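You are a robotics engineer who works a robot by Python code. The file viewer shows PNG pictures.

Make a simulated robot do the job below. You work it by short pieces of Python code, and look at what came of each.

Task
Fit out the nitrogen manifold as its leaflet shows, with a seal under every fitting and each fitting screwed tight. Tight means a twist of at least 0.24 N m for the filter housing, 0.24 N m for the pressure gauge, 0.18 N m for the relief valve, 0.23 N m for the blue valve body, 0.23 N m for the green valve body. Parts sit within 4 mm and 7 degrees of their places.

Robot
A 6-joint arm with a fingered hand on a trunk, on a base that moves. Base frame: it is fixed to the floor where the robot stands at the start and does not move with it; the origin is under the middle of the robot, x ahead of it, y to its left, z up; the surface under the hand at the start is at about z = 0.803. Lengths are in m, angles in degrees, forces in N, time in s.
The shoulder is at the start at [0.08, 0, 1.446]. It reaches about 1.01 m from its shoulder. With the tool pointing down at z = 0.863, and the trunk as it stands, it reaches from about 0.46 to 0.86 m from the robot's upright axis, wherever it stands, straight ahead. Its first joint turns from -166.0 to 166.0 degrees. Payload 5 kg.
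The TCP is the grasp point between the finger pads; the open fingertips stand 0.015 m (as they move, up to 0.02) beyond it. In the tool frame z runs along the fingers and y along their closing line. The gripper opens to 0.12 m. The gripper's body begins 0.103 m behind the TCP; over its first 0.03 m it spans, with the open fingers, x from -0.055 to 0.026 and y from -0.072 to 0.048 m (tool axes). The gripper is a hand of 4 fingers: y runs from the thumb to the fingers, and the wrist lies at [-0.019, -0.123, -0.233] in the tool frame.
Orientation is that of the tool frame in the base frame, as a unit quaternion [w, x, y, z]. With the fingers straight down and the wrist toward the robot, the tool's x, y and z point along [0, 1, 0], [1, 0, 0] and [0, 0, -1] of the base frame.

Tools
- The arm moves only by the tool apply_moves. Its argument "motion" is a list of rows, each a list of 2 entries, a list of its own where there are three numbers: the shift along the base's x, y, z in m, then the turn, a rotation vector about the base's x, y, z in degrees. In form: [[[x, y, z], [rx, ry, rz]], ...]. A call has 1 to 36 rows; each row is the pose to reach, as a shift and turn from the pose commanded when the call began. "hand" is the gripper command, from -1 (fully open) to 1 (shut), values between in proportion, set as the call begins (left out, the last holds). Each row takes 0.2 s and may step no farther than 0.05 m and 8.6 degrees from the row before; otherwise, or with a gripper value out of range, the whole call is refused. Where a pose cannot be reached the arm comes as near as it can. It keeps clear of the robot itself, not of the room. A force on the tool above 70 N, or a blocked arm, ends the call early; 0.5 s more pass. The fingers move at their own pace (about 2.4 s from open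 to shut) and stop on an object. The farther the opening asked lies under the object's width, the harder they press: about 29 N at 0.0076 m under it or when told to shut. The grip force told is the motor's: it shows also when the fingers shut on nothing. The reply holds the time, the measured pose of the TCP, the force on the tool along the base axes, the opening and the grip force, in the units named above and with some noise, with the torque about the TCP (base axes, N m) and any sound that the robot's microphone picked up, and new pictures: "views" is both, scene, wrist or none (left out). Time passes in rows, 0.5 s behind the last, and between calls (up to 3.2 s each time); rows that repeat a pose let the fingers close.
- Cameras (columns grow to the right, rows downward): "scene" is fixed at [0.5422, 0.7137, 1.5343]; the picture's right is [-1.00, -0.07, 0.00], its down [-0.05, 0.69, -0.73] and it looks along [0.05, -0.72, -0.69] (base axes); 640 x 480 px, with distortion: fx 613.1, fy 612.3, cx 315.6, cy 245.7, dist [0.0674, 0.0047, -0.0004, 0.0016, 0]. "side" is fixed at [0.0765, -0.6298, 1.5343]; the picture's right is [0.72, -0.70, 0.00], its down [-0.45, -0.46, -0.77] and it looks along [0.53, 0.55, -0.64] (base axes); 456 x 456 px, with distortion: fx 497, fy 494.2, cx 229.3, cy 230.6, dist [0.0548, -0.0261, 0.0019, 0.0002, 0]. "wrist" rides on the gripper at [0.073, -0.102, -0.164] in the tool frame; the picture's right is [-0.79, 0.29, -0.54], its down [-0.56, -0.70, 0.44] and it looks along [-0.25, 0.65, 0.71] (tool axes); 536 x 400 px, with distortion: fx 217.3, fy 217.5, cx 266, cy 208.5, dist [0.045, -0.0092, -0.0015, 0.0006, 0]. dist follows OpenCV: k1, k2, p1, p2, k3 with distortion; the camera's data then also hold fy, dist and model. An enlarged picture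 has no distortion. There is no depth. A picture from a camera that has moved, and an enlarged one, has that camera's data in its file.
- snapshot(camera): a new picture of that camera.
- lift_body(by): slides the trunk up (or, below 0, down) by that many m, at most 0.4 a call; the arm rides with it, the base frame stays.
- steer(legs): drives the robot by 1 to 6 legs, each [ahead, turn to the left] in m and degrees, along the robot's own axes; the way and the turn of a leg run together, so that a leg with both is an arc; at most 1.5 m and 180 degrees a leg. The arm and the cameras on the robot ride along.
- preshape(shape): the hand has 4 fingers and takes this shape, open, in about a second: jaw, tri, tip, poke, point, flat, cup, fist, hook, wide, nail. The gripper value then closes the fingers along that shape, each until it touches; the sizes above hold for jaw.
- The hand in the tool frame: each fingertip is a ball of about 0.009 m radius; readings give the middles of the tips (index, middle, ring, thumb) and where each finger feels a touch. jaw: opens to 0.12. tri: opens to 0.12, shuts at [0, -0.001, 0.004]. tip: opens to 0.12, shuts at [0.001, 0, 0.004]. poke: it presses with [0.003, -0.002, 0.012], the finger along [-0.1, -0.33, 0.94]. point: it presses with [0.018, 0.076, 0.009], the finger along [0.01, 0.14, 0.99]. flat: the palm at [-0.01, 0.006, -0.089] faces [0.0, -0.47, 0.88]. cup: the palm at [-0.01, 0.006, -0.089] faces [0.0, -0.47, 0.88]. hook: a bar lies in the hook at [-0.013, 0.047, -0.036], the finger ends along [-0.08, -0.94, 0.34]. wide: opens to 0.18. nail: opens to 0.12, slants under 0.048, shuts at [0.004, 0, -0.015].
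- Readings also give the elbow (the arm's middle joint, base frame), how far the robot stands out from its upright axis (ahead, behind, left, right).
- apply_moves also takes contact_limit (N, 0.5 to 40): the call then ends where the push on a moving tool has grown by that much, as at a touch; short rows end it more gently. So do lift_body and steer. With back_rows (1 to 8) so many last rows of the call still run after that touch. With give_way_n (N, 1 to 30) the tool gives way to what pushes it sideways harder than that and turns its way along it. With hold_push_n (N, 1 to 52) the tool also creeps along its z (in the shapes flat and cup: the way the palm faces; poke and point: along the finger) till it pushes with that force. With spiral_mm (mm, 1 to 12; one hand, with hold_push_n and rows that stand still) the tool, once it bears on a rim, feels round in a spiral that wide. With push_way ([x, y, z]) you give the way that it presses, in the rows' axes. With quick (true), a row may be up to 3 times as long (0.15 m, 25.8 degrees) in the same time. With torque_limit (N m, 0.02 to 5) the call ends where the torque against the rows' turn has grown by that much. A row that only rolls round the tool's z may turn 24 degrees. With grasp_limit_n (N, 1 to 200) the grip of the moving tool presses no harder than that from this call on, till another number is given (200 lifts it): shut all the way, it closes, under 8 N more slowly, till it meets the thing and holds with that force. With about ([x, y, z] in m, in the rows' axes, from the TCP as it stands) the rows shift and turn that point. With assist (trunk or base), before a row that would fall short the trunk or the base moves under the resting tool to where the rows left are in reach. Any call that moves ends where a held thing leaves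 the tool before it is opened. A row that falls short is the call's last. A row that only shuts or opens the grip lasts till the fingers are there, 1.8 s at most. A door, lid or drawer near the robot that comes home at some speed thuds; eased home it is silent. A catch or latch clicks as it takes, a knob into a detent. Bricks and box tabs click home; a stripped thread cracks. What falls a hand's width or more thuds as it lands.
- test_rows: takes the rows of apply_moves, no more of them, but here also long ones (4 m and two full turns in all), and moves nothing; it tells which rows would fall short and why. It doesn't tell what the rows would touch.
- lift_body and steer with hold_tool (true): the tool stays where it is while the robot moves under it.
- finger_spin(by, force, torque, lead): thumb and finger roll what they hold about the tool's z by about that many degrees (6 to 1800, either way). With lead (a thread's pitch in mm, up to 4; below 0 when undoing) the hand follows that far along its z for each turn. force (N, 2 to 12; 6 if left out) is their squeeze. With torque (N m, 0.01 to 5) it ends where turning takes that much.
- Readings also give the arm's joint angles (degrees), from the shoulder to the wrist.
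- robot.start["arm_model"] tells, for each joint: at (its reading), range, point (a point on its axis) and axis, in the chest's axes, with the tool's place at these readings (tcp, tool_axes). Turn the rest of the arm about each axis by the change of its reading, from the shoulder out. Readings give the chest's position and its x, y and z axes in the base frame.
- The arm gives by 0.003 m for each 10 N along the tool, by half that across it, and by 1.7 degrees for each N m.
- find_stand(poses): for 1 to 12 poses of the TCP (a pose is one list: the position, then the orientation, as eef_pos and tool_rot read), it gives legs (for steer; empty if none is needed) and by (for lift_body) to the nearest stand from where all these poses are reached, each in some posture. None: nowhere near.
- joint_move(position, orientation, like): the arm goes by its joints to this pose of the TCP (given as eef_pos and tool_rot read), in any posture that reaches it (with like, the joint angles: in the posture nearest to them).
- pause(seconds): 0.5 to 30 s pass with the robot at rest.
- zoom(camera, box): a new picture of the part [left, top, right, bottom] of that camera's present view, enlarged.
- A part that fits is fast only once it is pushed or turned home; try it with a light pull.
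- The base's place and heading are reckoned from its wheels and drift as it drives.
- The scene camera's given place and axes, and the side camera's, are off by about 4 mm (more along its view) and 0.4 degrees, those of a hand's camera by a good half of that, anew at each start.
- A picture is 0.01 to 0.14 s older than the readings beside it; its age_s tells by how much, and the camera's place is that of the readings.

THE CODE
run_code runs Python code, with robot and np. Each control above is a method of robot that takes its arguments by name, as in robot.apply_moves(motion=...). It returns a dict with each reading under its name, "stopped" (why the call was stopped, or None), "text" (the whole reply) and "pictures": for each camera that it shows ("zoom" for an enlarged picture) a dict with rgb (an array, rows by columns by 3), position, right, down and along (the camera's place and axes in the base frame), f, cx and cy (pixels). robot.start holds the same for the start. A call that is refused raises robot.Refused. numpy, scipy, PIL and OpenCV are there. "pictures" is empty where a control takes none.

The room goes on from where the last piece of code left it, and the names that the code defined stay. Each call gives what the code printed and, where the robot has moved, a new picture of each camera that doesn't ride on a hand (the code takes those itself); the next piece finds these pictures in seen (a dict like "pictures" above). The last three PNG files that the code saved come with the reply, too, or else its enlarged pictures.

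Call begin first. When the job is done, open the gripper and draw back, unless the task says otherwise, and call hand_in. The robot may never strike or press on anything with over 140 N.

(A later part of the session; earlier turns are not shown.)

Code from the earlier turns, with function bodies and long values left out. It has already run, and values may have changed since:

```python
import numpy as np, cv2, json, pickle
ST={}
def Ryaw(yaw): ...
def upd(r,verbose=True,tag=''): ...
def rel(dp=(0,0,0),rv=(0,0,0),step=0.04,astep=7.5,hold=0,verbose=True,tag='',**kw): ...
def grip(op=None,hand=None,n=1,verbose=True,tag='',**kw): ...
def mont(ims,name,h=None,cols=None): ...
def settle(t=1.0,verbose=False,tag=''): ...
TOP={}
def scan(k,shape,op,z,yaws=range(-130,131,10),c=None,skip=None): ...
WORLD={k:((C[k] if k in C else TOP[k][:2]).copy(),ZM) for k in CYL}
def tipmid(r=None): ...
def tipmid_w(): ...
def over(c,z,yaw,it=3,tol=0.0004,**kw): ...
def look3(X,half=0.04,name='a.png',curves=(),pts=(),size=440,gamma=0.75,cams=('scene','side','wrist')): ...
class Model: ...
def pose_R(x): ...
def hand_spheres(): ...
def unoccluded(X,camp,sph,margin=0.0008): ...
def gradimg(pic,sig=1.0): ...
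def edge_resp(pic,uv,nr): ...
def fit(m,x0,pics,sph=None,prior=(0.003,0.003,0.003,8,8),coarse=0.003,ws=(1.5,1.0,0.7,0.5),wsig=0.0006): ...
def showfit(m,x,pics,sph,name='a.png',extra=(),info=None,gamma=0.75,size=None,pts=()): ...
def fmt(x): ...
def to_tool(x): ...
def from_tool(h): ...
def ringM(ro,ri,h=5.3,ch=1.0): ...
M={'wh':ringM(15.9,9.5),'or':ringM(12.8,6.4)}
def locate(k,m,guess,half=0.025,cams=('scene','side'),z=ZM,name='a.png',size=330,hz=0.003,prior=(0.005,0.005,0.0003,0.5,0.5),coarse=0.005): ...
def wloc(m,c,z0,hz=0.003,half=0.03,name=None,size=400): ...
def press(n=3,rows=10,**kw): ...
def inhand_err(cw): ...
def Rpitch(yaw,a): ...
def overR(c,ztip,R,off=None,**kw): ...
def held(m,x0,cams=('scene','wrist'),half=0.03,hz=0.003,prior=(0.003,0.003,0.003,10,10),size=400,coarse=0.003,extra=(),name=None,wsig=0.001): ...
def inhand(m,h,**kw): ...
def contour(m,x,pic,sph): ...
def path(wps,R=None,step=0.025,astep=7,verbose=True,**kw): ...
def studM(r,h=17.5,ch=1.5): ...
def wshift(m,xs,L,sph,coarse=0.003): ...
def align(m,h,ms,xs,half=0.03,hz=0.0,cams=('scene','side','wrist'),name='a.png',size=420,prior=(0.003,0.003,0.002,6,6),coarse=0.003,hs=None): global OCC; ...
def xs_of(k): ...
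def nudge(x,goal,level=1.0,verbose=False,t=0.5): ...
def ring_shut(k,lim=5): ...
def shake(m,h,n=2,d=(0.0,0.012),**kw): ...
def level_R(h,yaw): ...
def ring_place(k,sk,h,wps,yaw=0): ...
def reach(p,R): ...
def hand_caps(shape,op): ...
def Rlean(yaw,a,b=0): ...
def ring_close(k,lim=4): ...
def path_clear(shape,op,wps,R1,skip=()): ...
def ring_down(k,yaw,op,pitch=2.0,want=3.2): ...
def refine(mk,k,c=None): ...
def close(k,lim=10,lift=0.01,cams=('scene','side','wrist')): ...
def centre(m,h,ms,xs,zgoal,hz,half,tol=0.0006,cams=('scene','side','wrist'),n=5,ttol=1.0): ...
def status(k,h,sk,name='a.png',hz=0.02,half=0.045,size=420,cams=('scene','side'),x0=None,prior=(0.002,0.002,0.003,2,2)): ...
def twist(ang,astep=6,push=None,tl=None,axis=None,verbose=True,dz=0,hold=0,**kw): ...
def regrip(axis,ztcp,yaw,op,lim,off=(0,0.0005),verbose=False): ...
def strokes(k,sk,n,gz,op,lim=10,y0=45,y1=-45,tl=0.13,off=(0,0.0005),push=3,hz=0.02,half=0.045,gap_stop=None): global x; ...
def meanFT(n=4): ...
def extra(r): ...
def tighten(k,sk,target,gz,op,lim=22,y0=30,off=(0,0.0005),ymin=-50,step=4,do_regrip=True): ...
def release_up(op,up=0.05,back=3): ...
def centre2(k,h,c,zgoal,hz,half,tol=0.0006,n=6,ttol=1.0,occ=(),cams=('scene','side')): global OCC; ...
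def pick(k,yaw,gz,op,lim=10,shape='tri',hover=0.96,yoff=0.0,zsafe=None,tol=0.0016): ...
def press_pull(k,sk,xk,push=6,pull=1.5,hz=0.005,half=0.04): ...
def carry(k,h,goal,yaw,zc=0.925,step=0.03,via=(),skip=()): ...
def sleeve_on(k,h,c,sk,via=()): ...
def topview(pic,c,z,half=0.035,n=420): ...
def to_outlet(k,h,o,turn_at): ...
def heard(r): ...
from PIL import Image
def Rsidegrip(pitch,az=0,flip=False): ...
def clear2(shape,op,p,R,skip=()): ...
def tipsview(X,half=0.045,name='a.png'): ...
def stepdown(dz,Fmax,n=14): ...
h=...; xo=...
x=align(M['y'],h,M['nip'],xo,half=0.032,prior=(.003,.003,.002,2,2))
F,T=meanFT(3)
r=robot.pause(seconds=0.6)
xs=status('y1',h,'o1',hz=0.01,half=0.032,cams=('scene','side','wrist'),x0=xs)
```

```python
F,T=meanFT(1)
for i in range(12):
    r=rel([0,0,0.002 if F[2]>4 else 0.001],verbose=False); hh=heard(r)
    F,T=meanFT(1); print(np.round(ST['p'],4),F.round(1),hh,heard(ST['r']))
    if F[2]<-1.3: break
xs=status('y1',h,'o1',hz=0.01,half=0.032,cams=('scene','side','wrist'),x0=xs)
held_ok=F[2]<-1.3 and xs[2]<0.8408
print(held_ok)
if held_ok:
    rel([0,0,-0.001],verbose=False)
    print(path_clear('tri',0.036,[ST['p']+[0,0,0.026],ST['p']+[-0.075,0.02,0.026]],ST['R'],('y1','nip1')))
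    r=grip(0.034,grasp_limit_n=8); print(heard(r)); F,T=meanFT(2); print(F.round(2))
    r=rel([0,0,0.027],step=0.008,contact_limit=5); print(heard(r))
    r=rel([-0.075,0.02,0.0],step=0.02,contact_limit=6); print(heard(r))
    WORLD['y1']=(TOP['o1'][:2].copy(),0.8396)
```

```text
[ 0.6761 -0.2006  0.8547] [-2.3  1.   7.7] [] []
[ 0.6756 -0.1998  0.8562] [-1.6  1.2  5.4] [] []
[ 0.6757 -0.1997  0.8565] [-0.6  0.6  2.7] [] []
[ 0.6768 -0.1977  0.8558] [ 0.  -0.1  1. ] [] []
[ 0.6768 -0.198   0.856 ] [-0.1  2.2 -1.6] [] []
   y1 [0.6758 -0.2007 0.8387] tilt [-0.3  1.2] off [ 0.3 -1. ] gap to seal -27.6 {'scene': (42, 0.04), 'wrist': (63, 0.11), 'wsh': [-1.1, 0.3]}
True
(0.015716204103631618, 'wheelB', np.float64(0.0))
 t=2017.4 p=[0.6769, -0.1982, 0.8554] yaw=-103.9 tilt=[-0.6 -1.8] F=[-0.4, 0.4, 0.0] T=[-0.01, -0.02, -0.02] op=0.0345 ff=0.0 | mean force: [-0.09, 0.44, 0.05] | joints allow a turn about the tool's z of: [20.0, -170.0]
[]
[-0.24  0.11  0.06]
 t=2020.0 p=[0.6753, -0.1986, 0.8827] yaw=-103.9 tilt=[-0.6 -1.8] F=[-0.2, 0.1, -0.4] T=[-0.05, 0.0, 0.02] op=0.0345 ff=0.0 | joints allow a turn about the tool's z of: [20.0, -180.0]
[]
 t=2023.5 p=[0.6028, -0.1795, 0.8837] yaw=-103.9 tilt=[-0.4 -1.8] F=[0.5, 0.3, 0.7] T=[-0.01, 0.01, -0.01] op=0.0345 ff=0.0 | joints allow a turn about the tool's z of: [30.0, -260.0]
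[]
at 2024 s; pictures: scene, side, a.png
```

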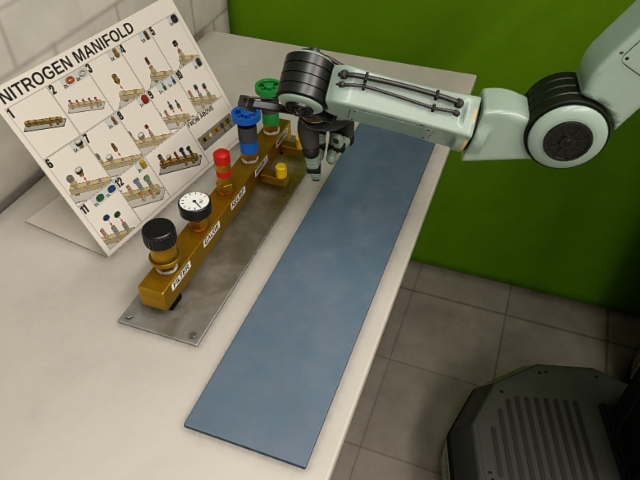

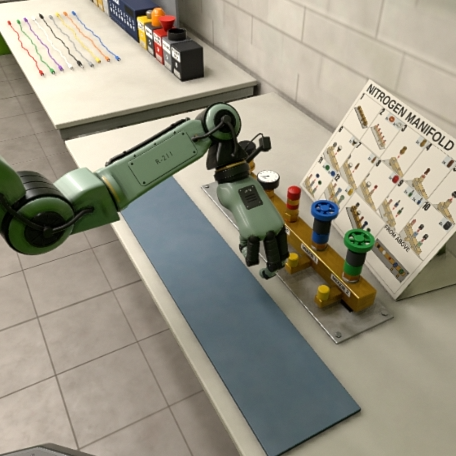

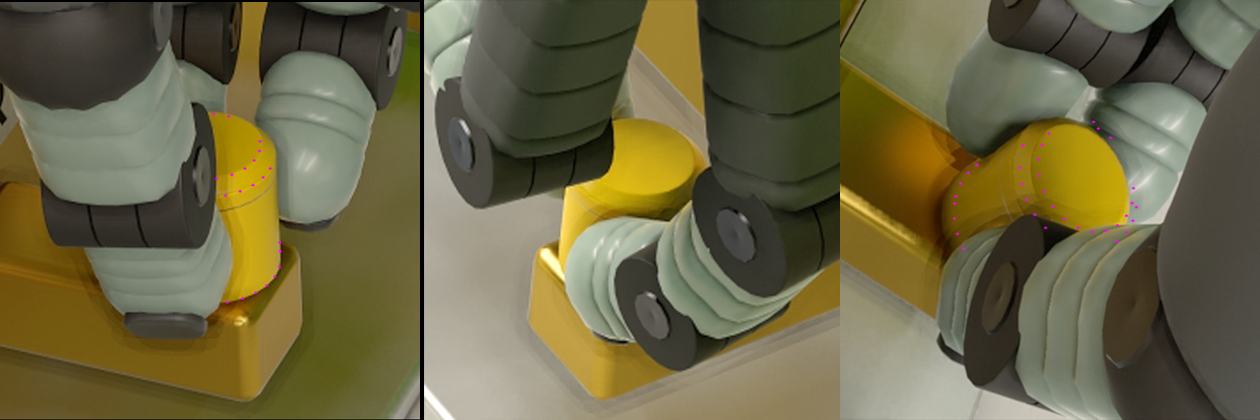

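```python
path([[0.60,-0.12,0.93]],Ryaw(-80),step=0.03,verbose=False)
print(reach([0.60,0.28,1.02],Ryaw(0)))
path([[0.60,0.05,0.97]],Ryaw(-20),step=0.035,verbose=False)
path([[0.60,0.28,1.02]],Ryaw(0),step=0.035)
grip(hand=-1,n=10,verbose=False); settle(1.0,True)
chk=[('hous','s1',0.03,0.05),('cap','s1',0.012,0.04),('gauge','s2',0.025,0.045),('relief','s3',0.03,0.045),('red','s3',0.008,0.03),('vB','s4',0.02,0.04),('sl1','s4',0.012,0.04),('wheelB','s4',0.008,0.04),('vG','s5',0.02,0.04),('sl2','s5',0.012,0.04),('wheelG','s5',0.008,0.04),('y1','o1',0.01,0.03),('y2','o2',0.01,0.03)]
allims=[]
for k_,sk_,hz_,hf_ in chk:
    c_,z_=WORLD[k_]
    status(k_,None,sk_,x0=np.r_[c_,z_,0,0],hz=hz_,half=hf_,name=None); allims+=ST['ims']
mont(allims,'a.png',220,7)
a=robot.zoom(camera='scene',box=[110,65,350,345])['pictures']['zoom']['rgb']; Image.fromarray(a).save('b.png')
b=robot.zoom(camera='side',box=[205,130,405,345])['pictures']['zoom']['rgb']; Image.fromarray(b).save('c.png')
```

```text
every row is in reach

 t=2031.8 p=[0.5983, 0.2822, 1.0204] yaw=-0.1 tilt=[0.  0.2] F=[-0.4, -0.5, 0.3] T=[0.01, -0.01, 0.0] op=0.0345 ff=0.0 | mean force: [0.56, 0.0, 0.0]
 t=2036.3 p=[0.5983, 0.2822, 1.0204] yaw=-0.1 tilt=[0.  0.2] F=[0.0, 0.2, -0.3] T=[-0.04, -0.01, 0.03] op=0.1154 ff=0.1 | mean force: [0.02, -0.14, -0.2]
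   hous [0.8181 0.0726 0.8663] tilt [-0.3 -0.5] off [ 0.2 -0. ] gap to seal 0.0 {'scene': (273, 0.1), 'side': (289, 0.11)}
   cap [0.8181 0.0726 0.9173] tilt [-0.3 -0. ] off [ 0.2 -0. ] gap to seal 51.0 {'scene': (185, 0.07), 'side': (191, 0.11)}
   gauge [0.7904 -0.0237 0.8662] tilt [0.1 0.1] off [-0.   0.1] gap to seal -0.1 {'scene': (193, 0.12), 'side': (198, 0.09)}
   relief [0.7628 -0.1200 0.8670] tilt [0.1 0.2] off [-0.1  0.2] gap to seal 0.7 {'scene': (216, 0.12), 'side': (227, 0.13)}
   red [0.7632 -0.1201 0.9222] tilt [ 0.5 -0.1] off [0.2 0. ] gap to seal 55.9 {'scene': (140, 0.1), 'side': (144, 0.11)}
   vB [0.7354 -0.2170 0.8665] tilt [-1.4 -0.1] off [-0.  -0.2] gap to seal 0.2 {'scene': (145, 0.13), 'side': (147, 0.15)}
   sl1 [0.7357 -0.2155 0.9059] tilt [0.8 0.2] off [0.3 1.3] gap to seal 39.6 {'scene': (183, 0.08), 'side': (176, 0.11)}
   wheelB [0.7358 -0.2168 0.9413] tilt [ 0.1 -0.3] off [0.4 0.1] gap to seal 75.0 {'scene': (314, 0.13), 'side': (332, 0.11)}
   vG [0.7081 -0.3119 0.8664] tilt [ 2.2 -0.4] off [0.1 1.1] gap to seal 0.1 {'scene': (131, 0.14), 'side': (143, 0.11)}
   sl2 [0.7082 -0.3134 0.9059] tilt [0.9 0.1] off [ 0.2 -0.3] gap to seal 39.6 {'scene': (182, 0.08), 'side': (171, 0.12)}
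   wheelG [0.7082 -0.3130 0.9413] tilt [-0.1 -0.4] off [0.2 0. ] gap to seal 75.0 {'scene': (292, 0.16), 'side': (319, 0.12)}
   y1 [0.6757 -0.1994 0.8397] tilt [-0.   0.4] off [0.2 0.3] gap to seal -26.6 {'scene': (159, 0.07), 'side': (169, 0.1)}
   y2 [0.6482 -0.2959 0.8396] tilt [-0.2  0.6] off [ 0.2 -0.3] gap to seal -26.7 {'scene': (158, 0.07), 'side': (170, 0.11)}
at 2036 s; pictures: scene, side, a.png, b.png, c.png
```

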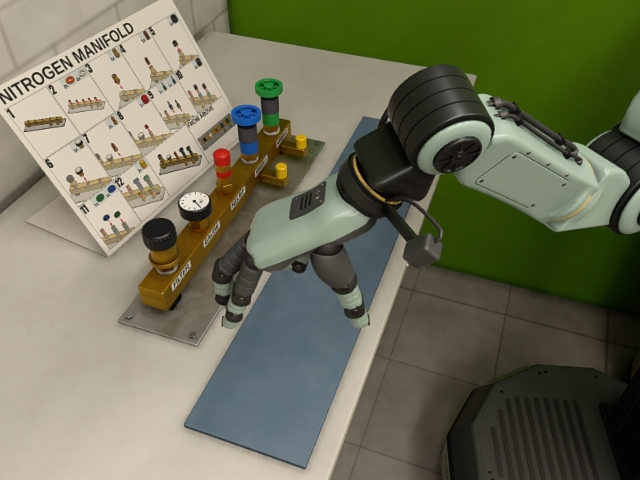

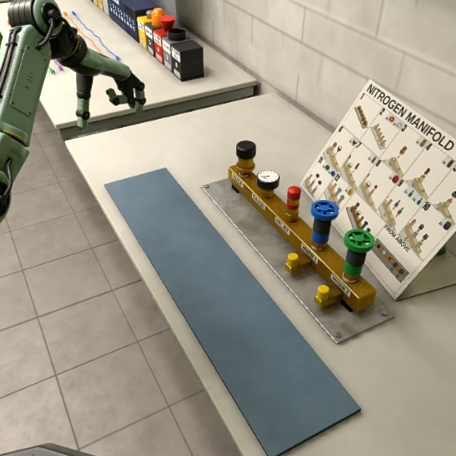

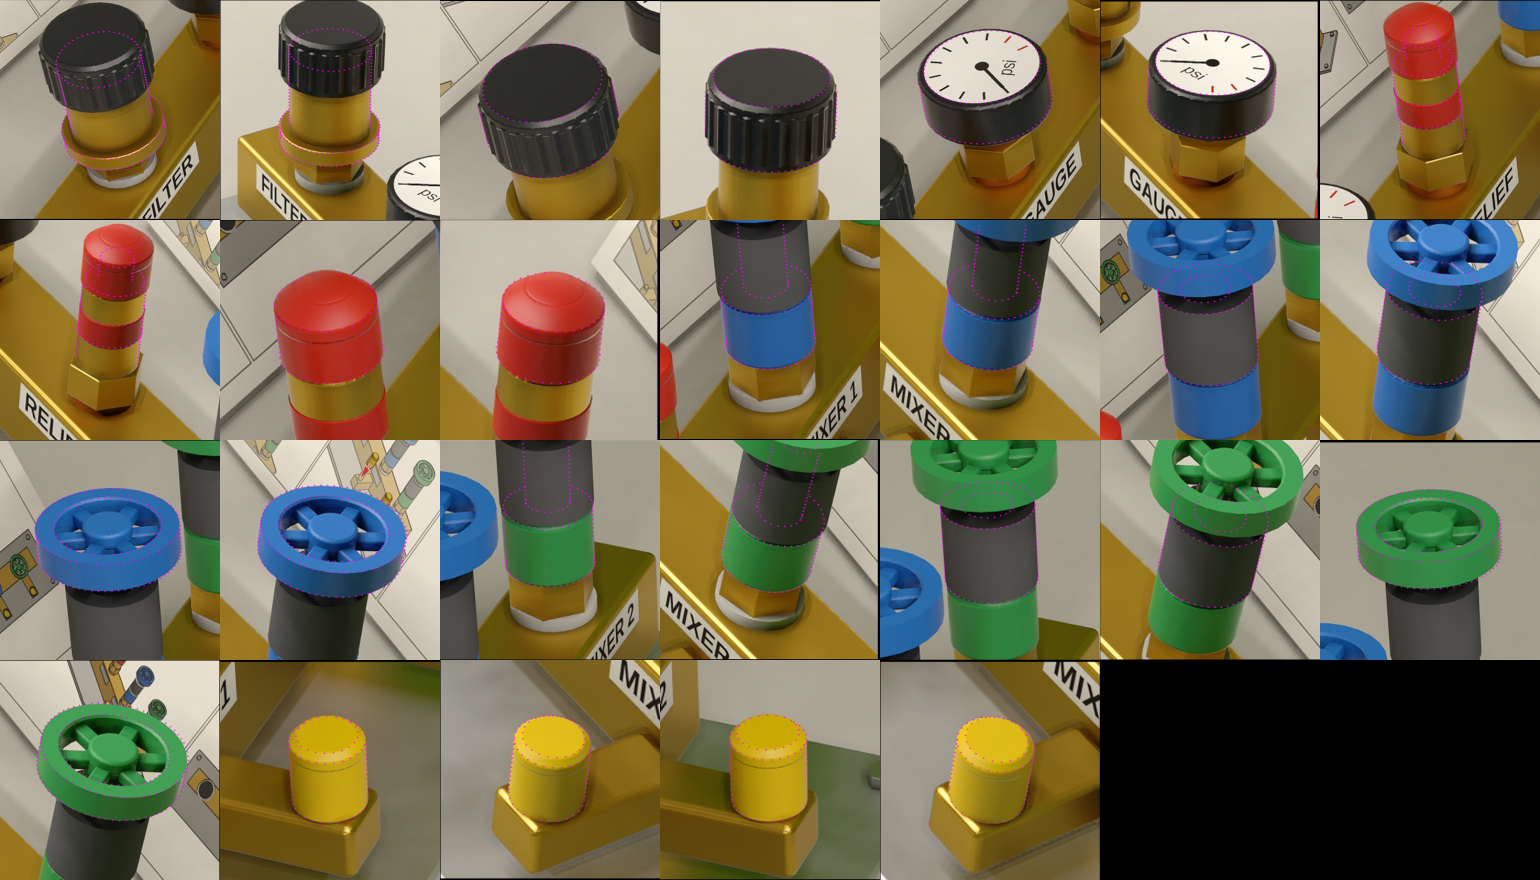

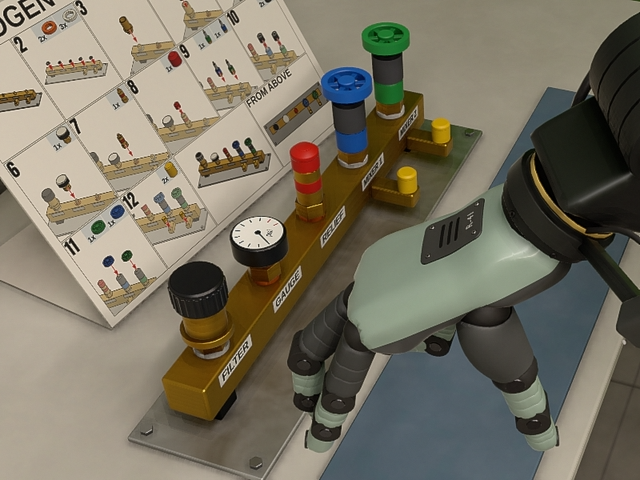

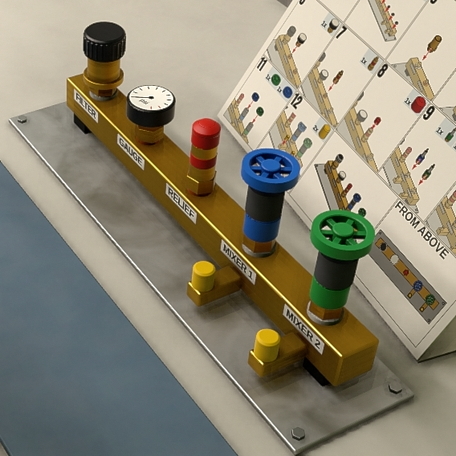

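```python
ims=[]
for cam in ('scene','side'):
    for s_ in ('s1','s2','s3','s4','s5'):
        L=look3(np.r_[TOP[s_][:2],0.867],0.028,None,size=280,cams=(cam,))
        pc_=list(L.values())[0] if isinstance(L,dict) else L[0]
        ims.append(np.array(Image.fromarray(pc_['rgb']).resize((280,280))))
Image.fromarray(np.concatenate([np.concatenate(ims[:5],1),np.concatenate(ims[5:],1)],0)).save('a.png')
print(ST['p'],ST['r']['opening'])
```

```text
[0.5983 0.2822 1.0204] 0.1154
at 2036 s; pictures: a.png
```

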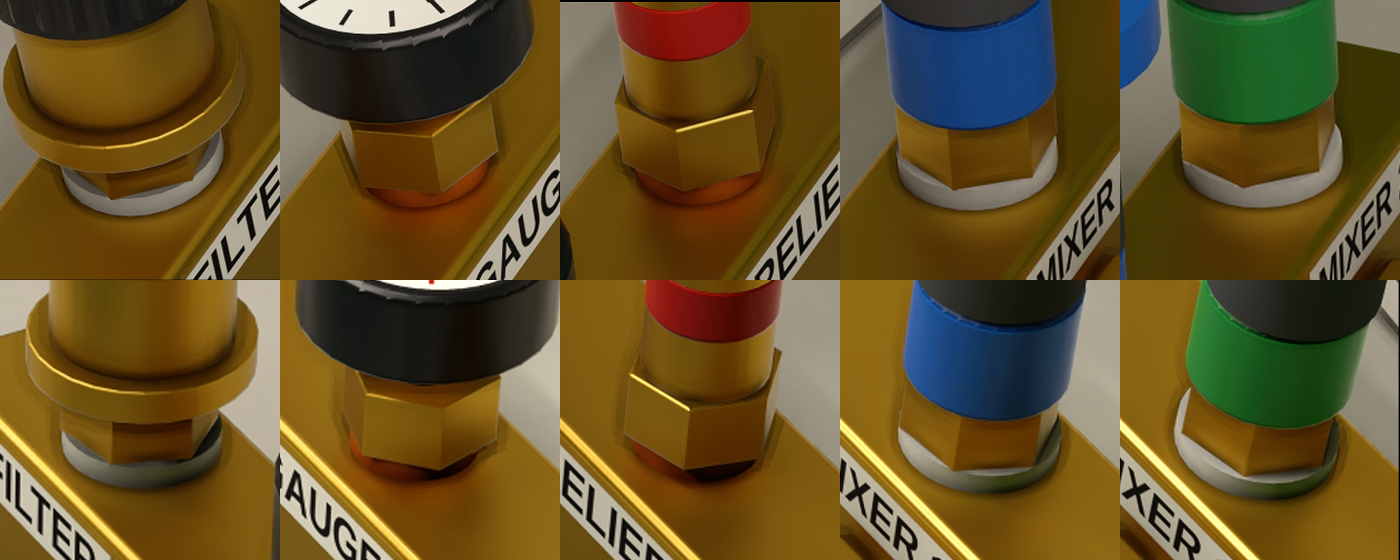

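Request:
hand_in()

```text
Handed in.
```

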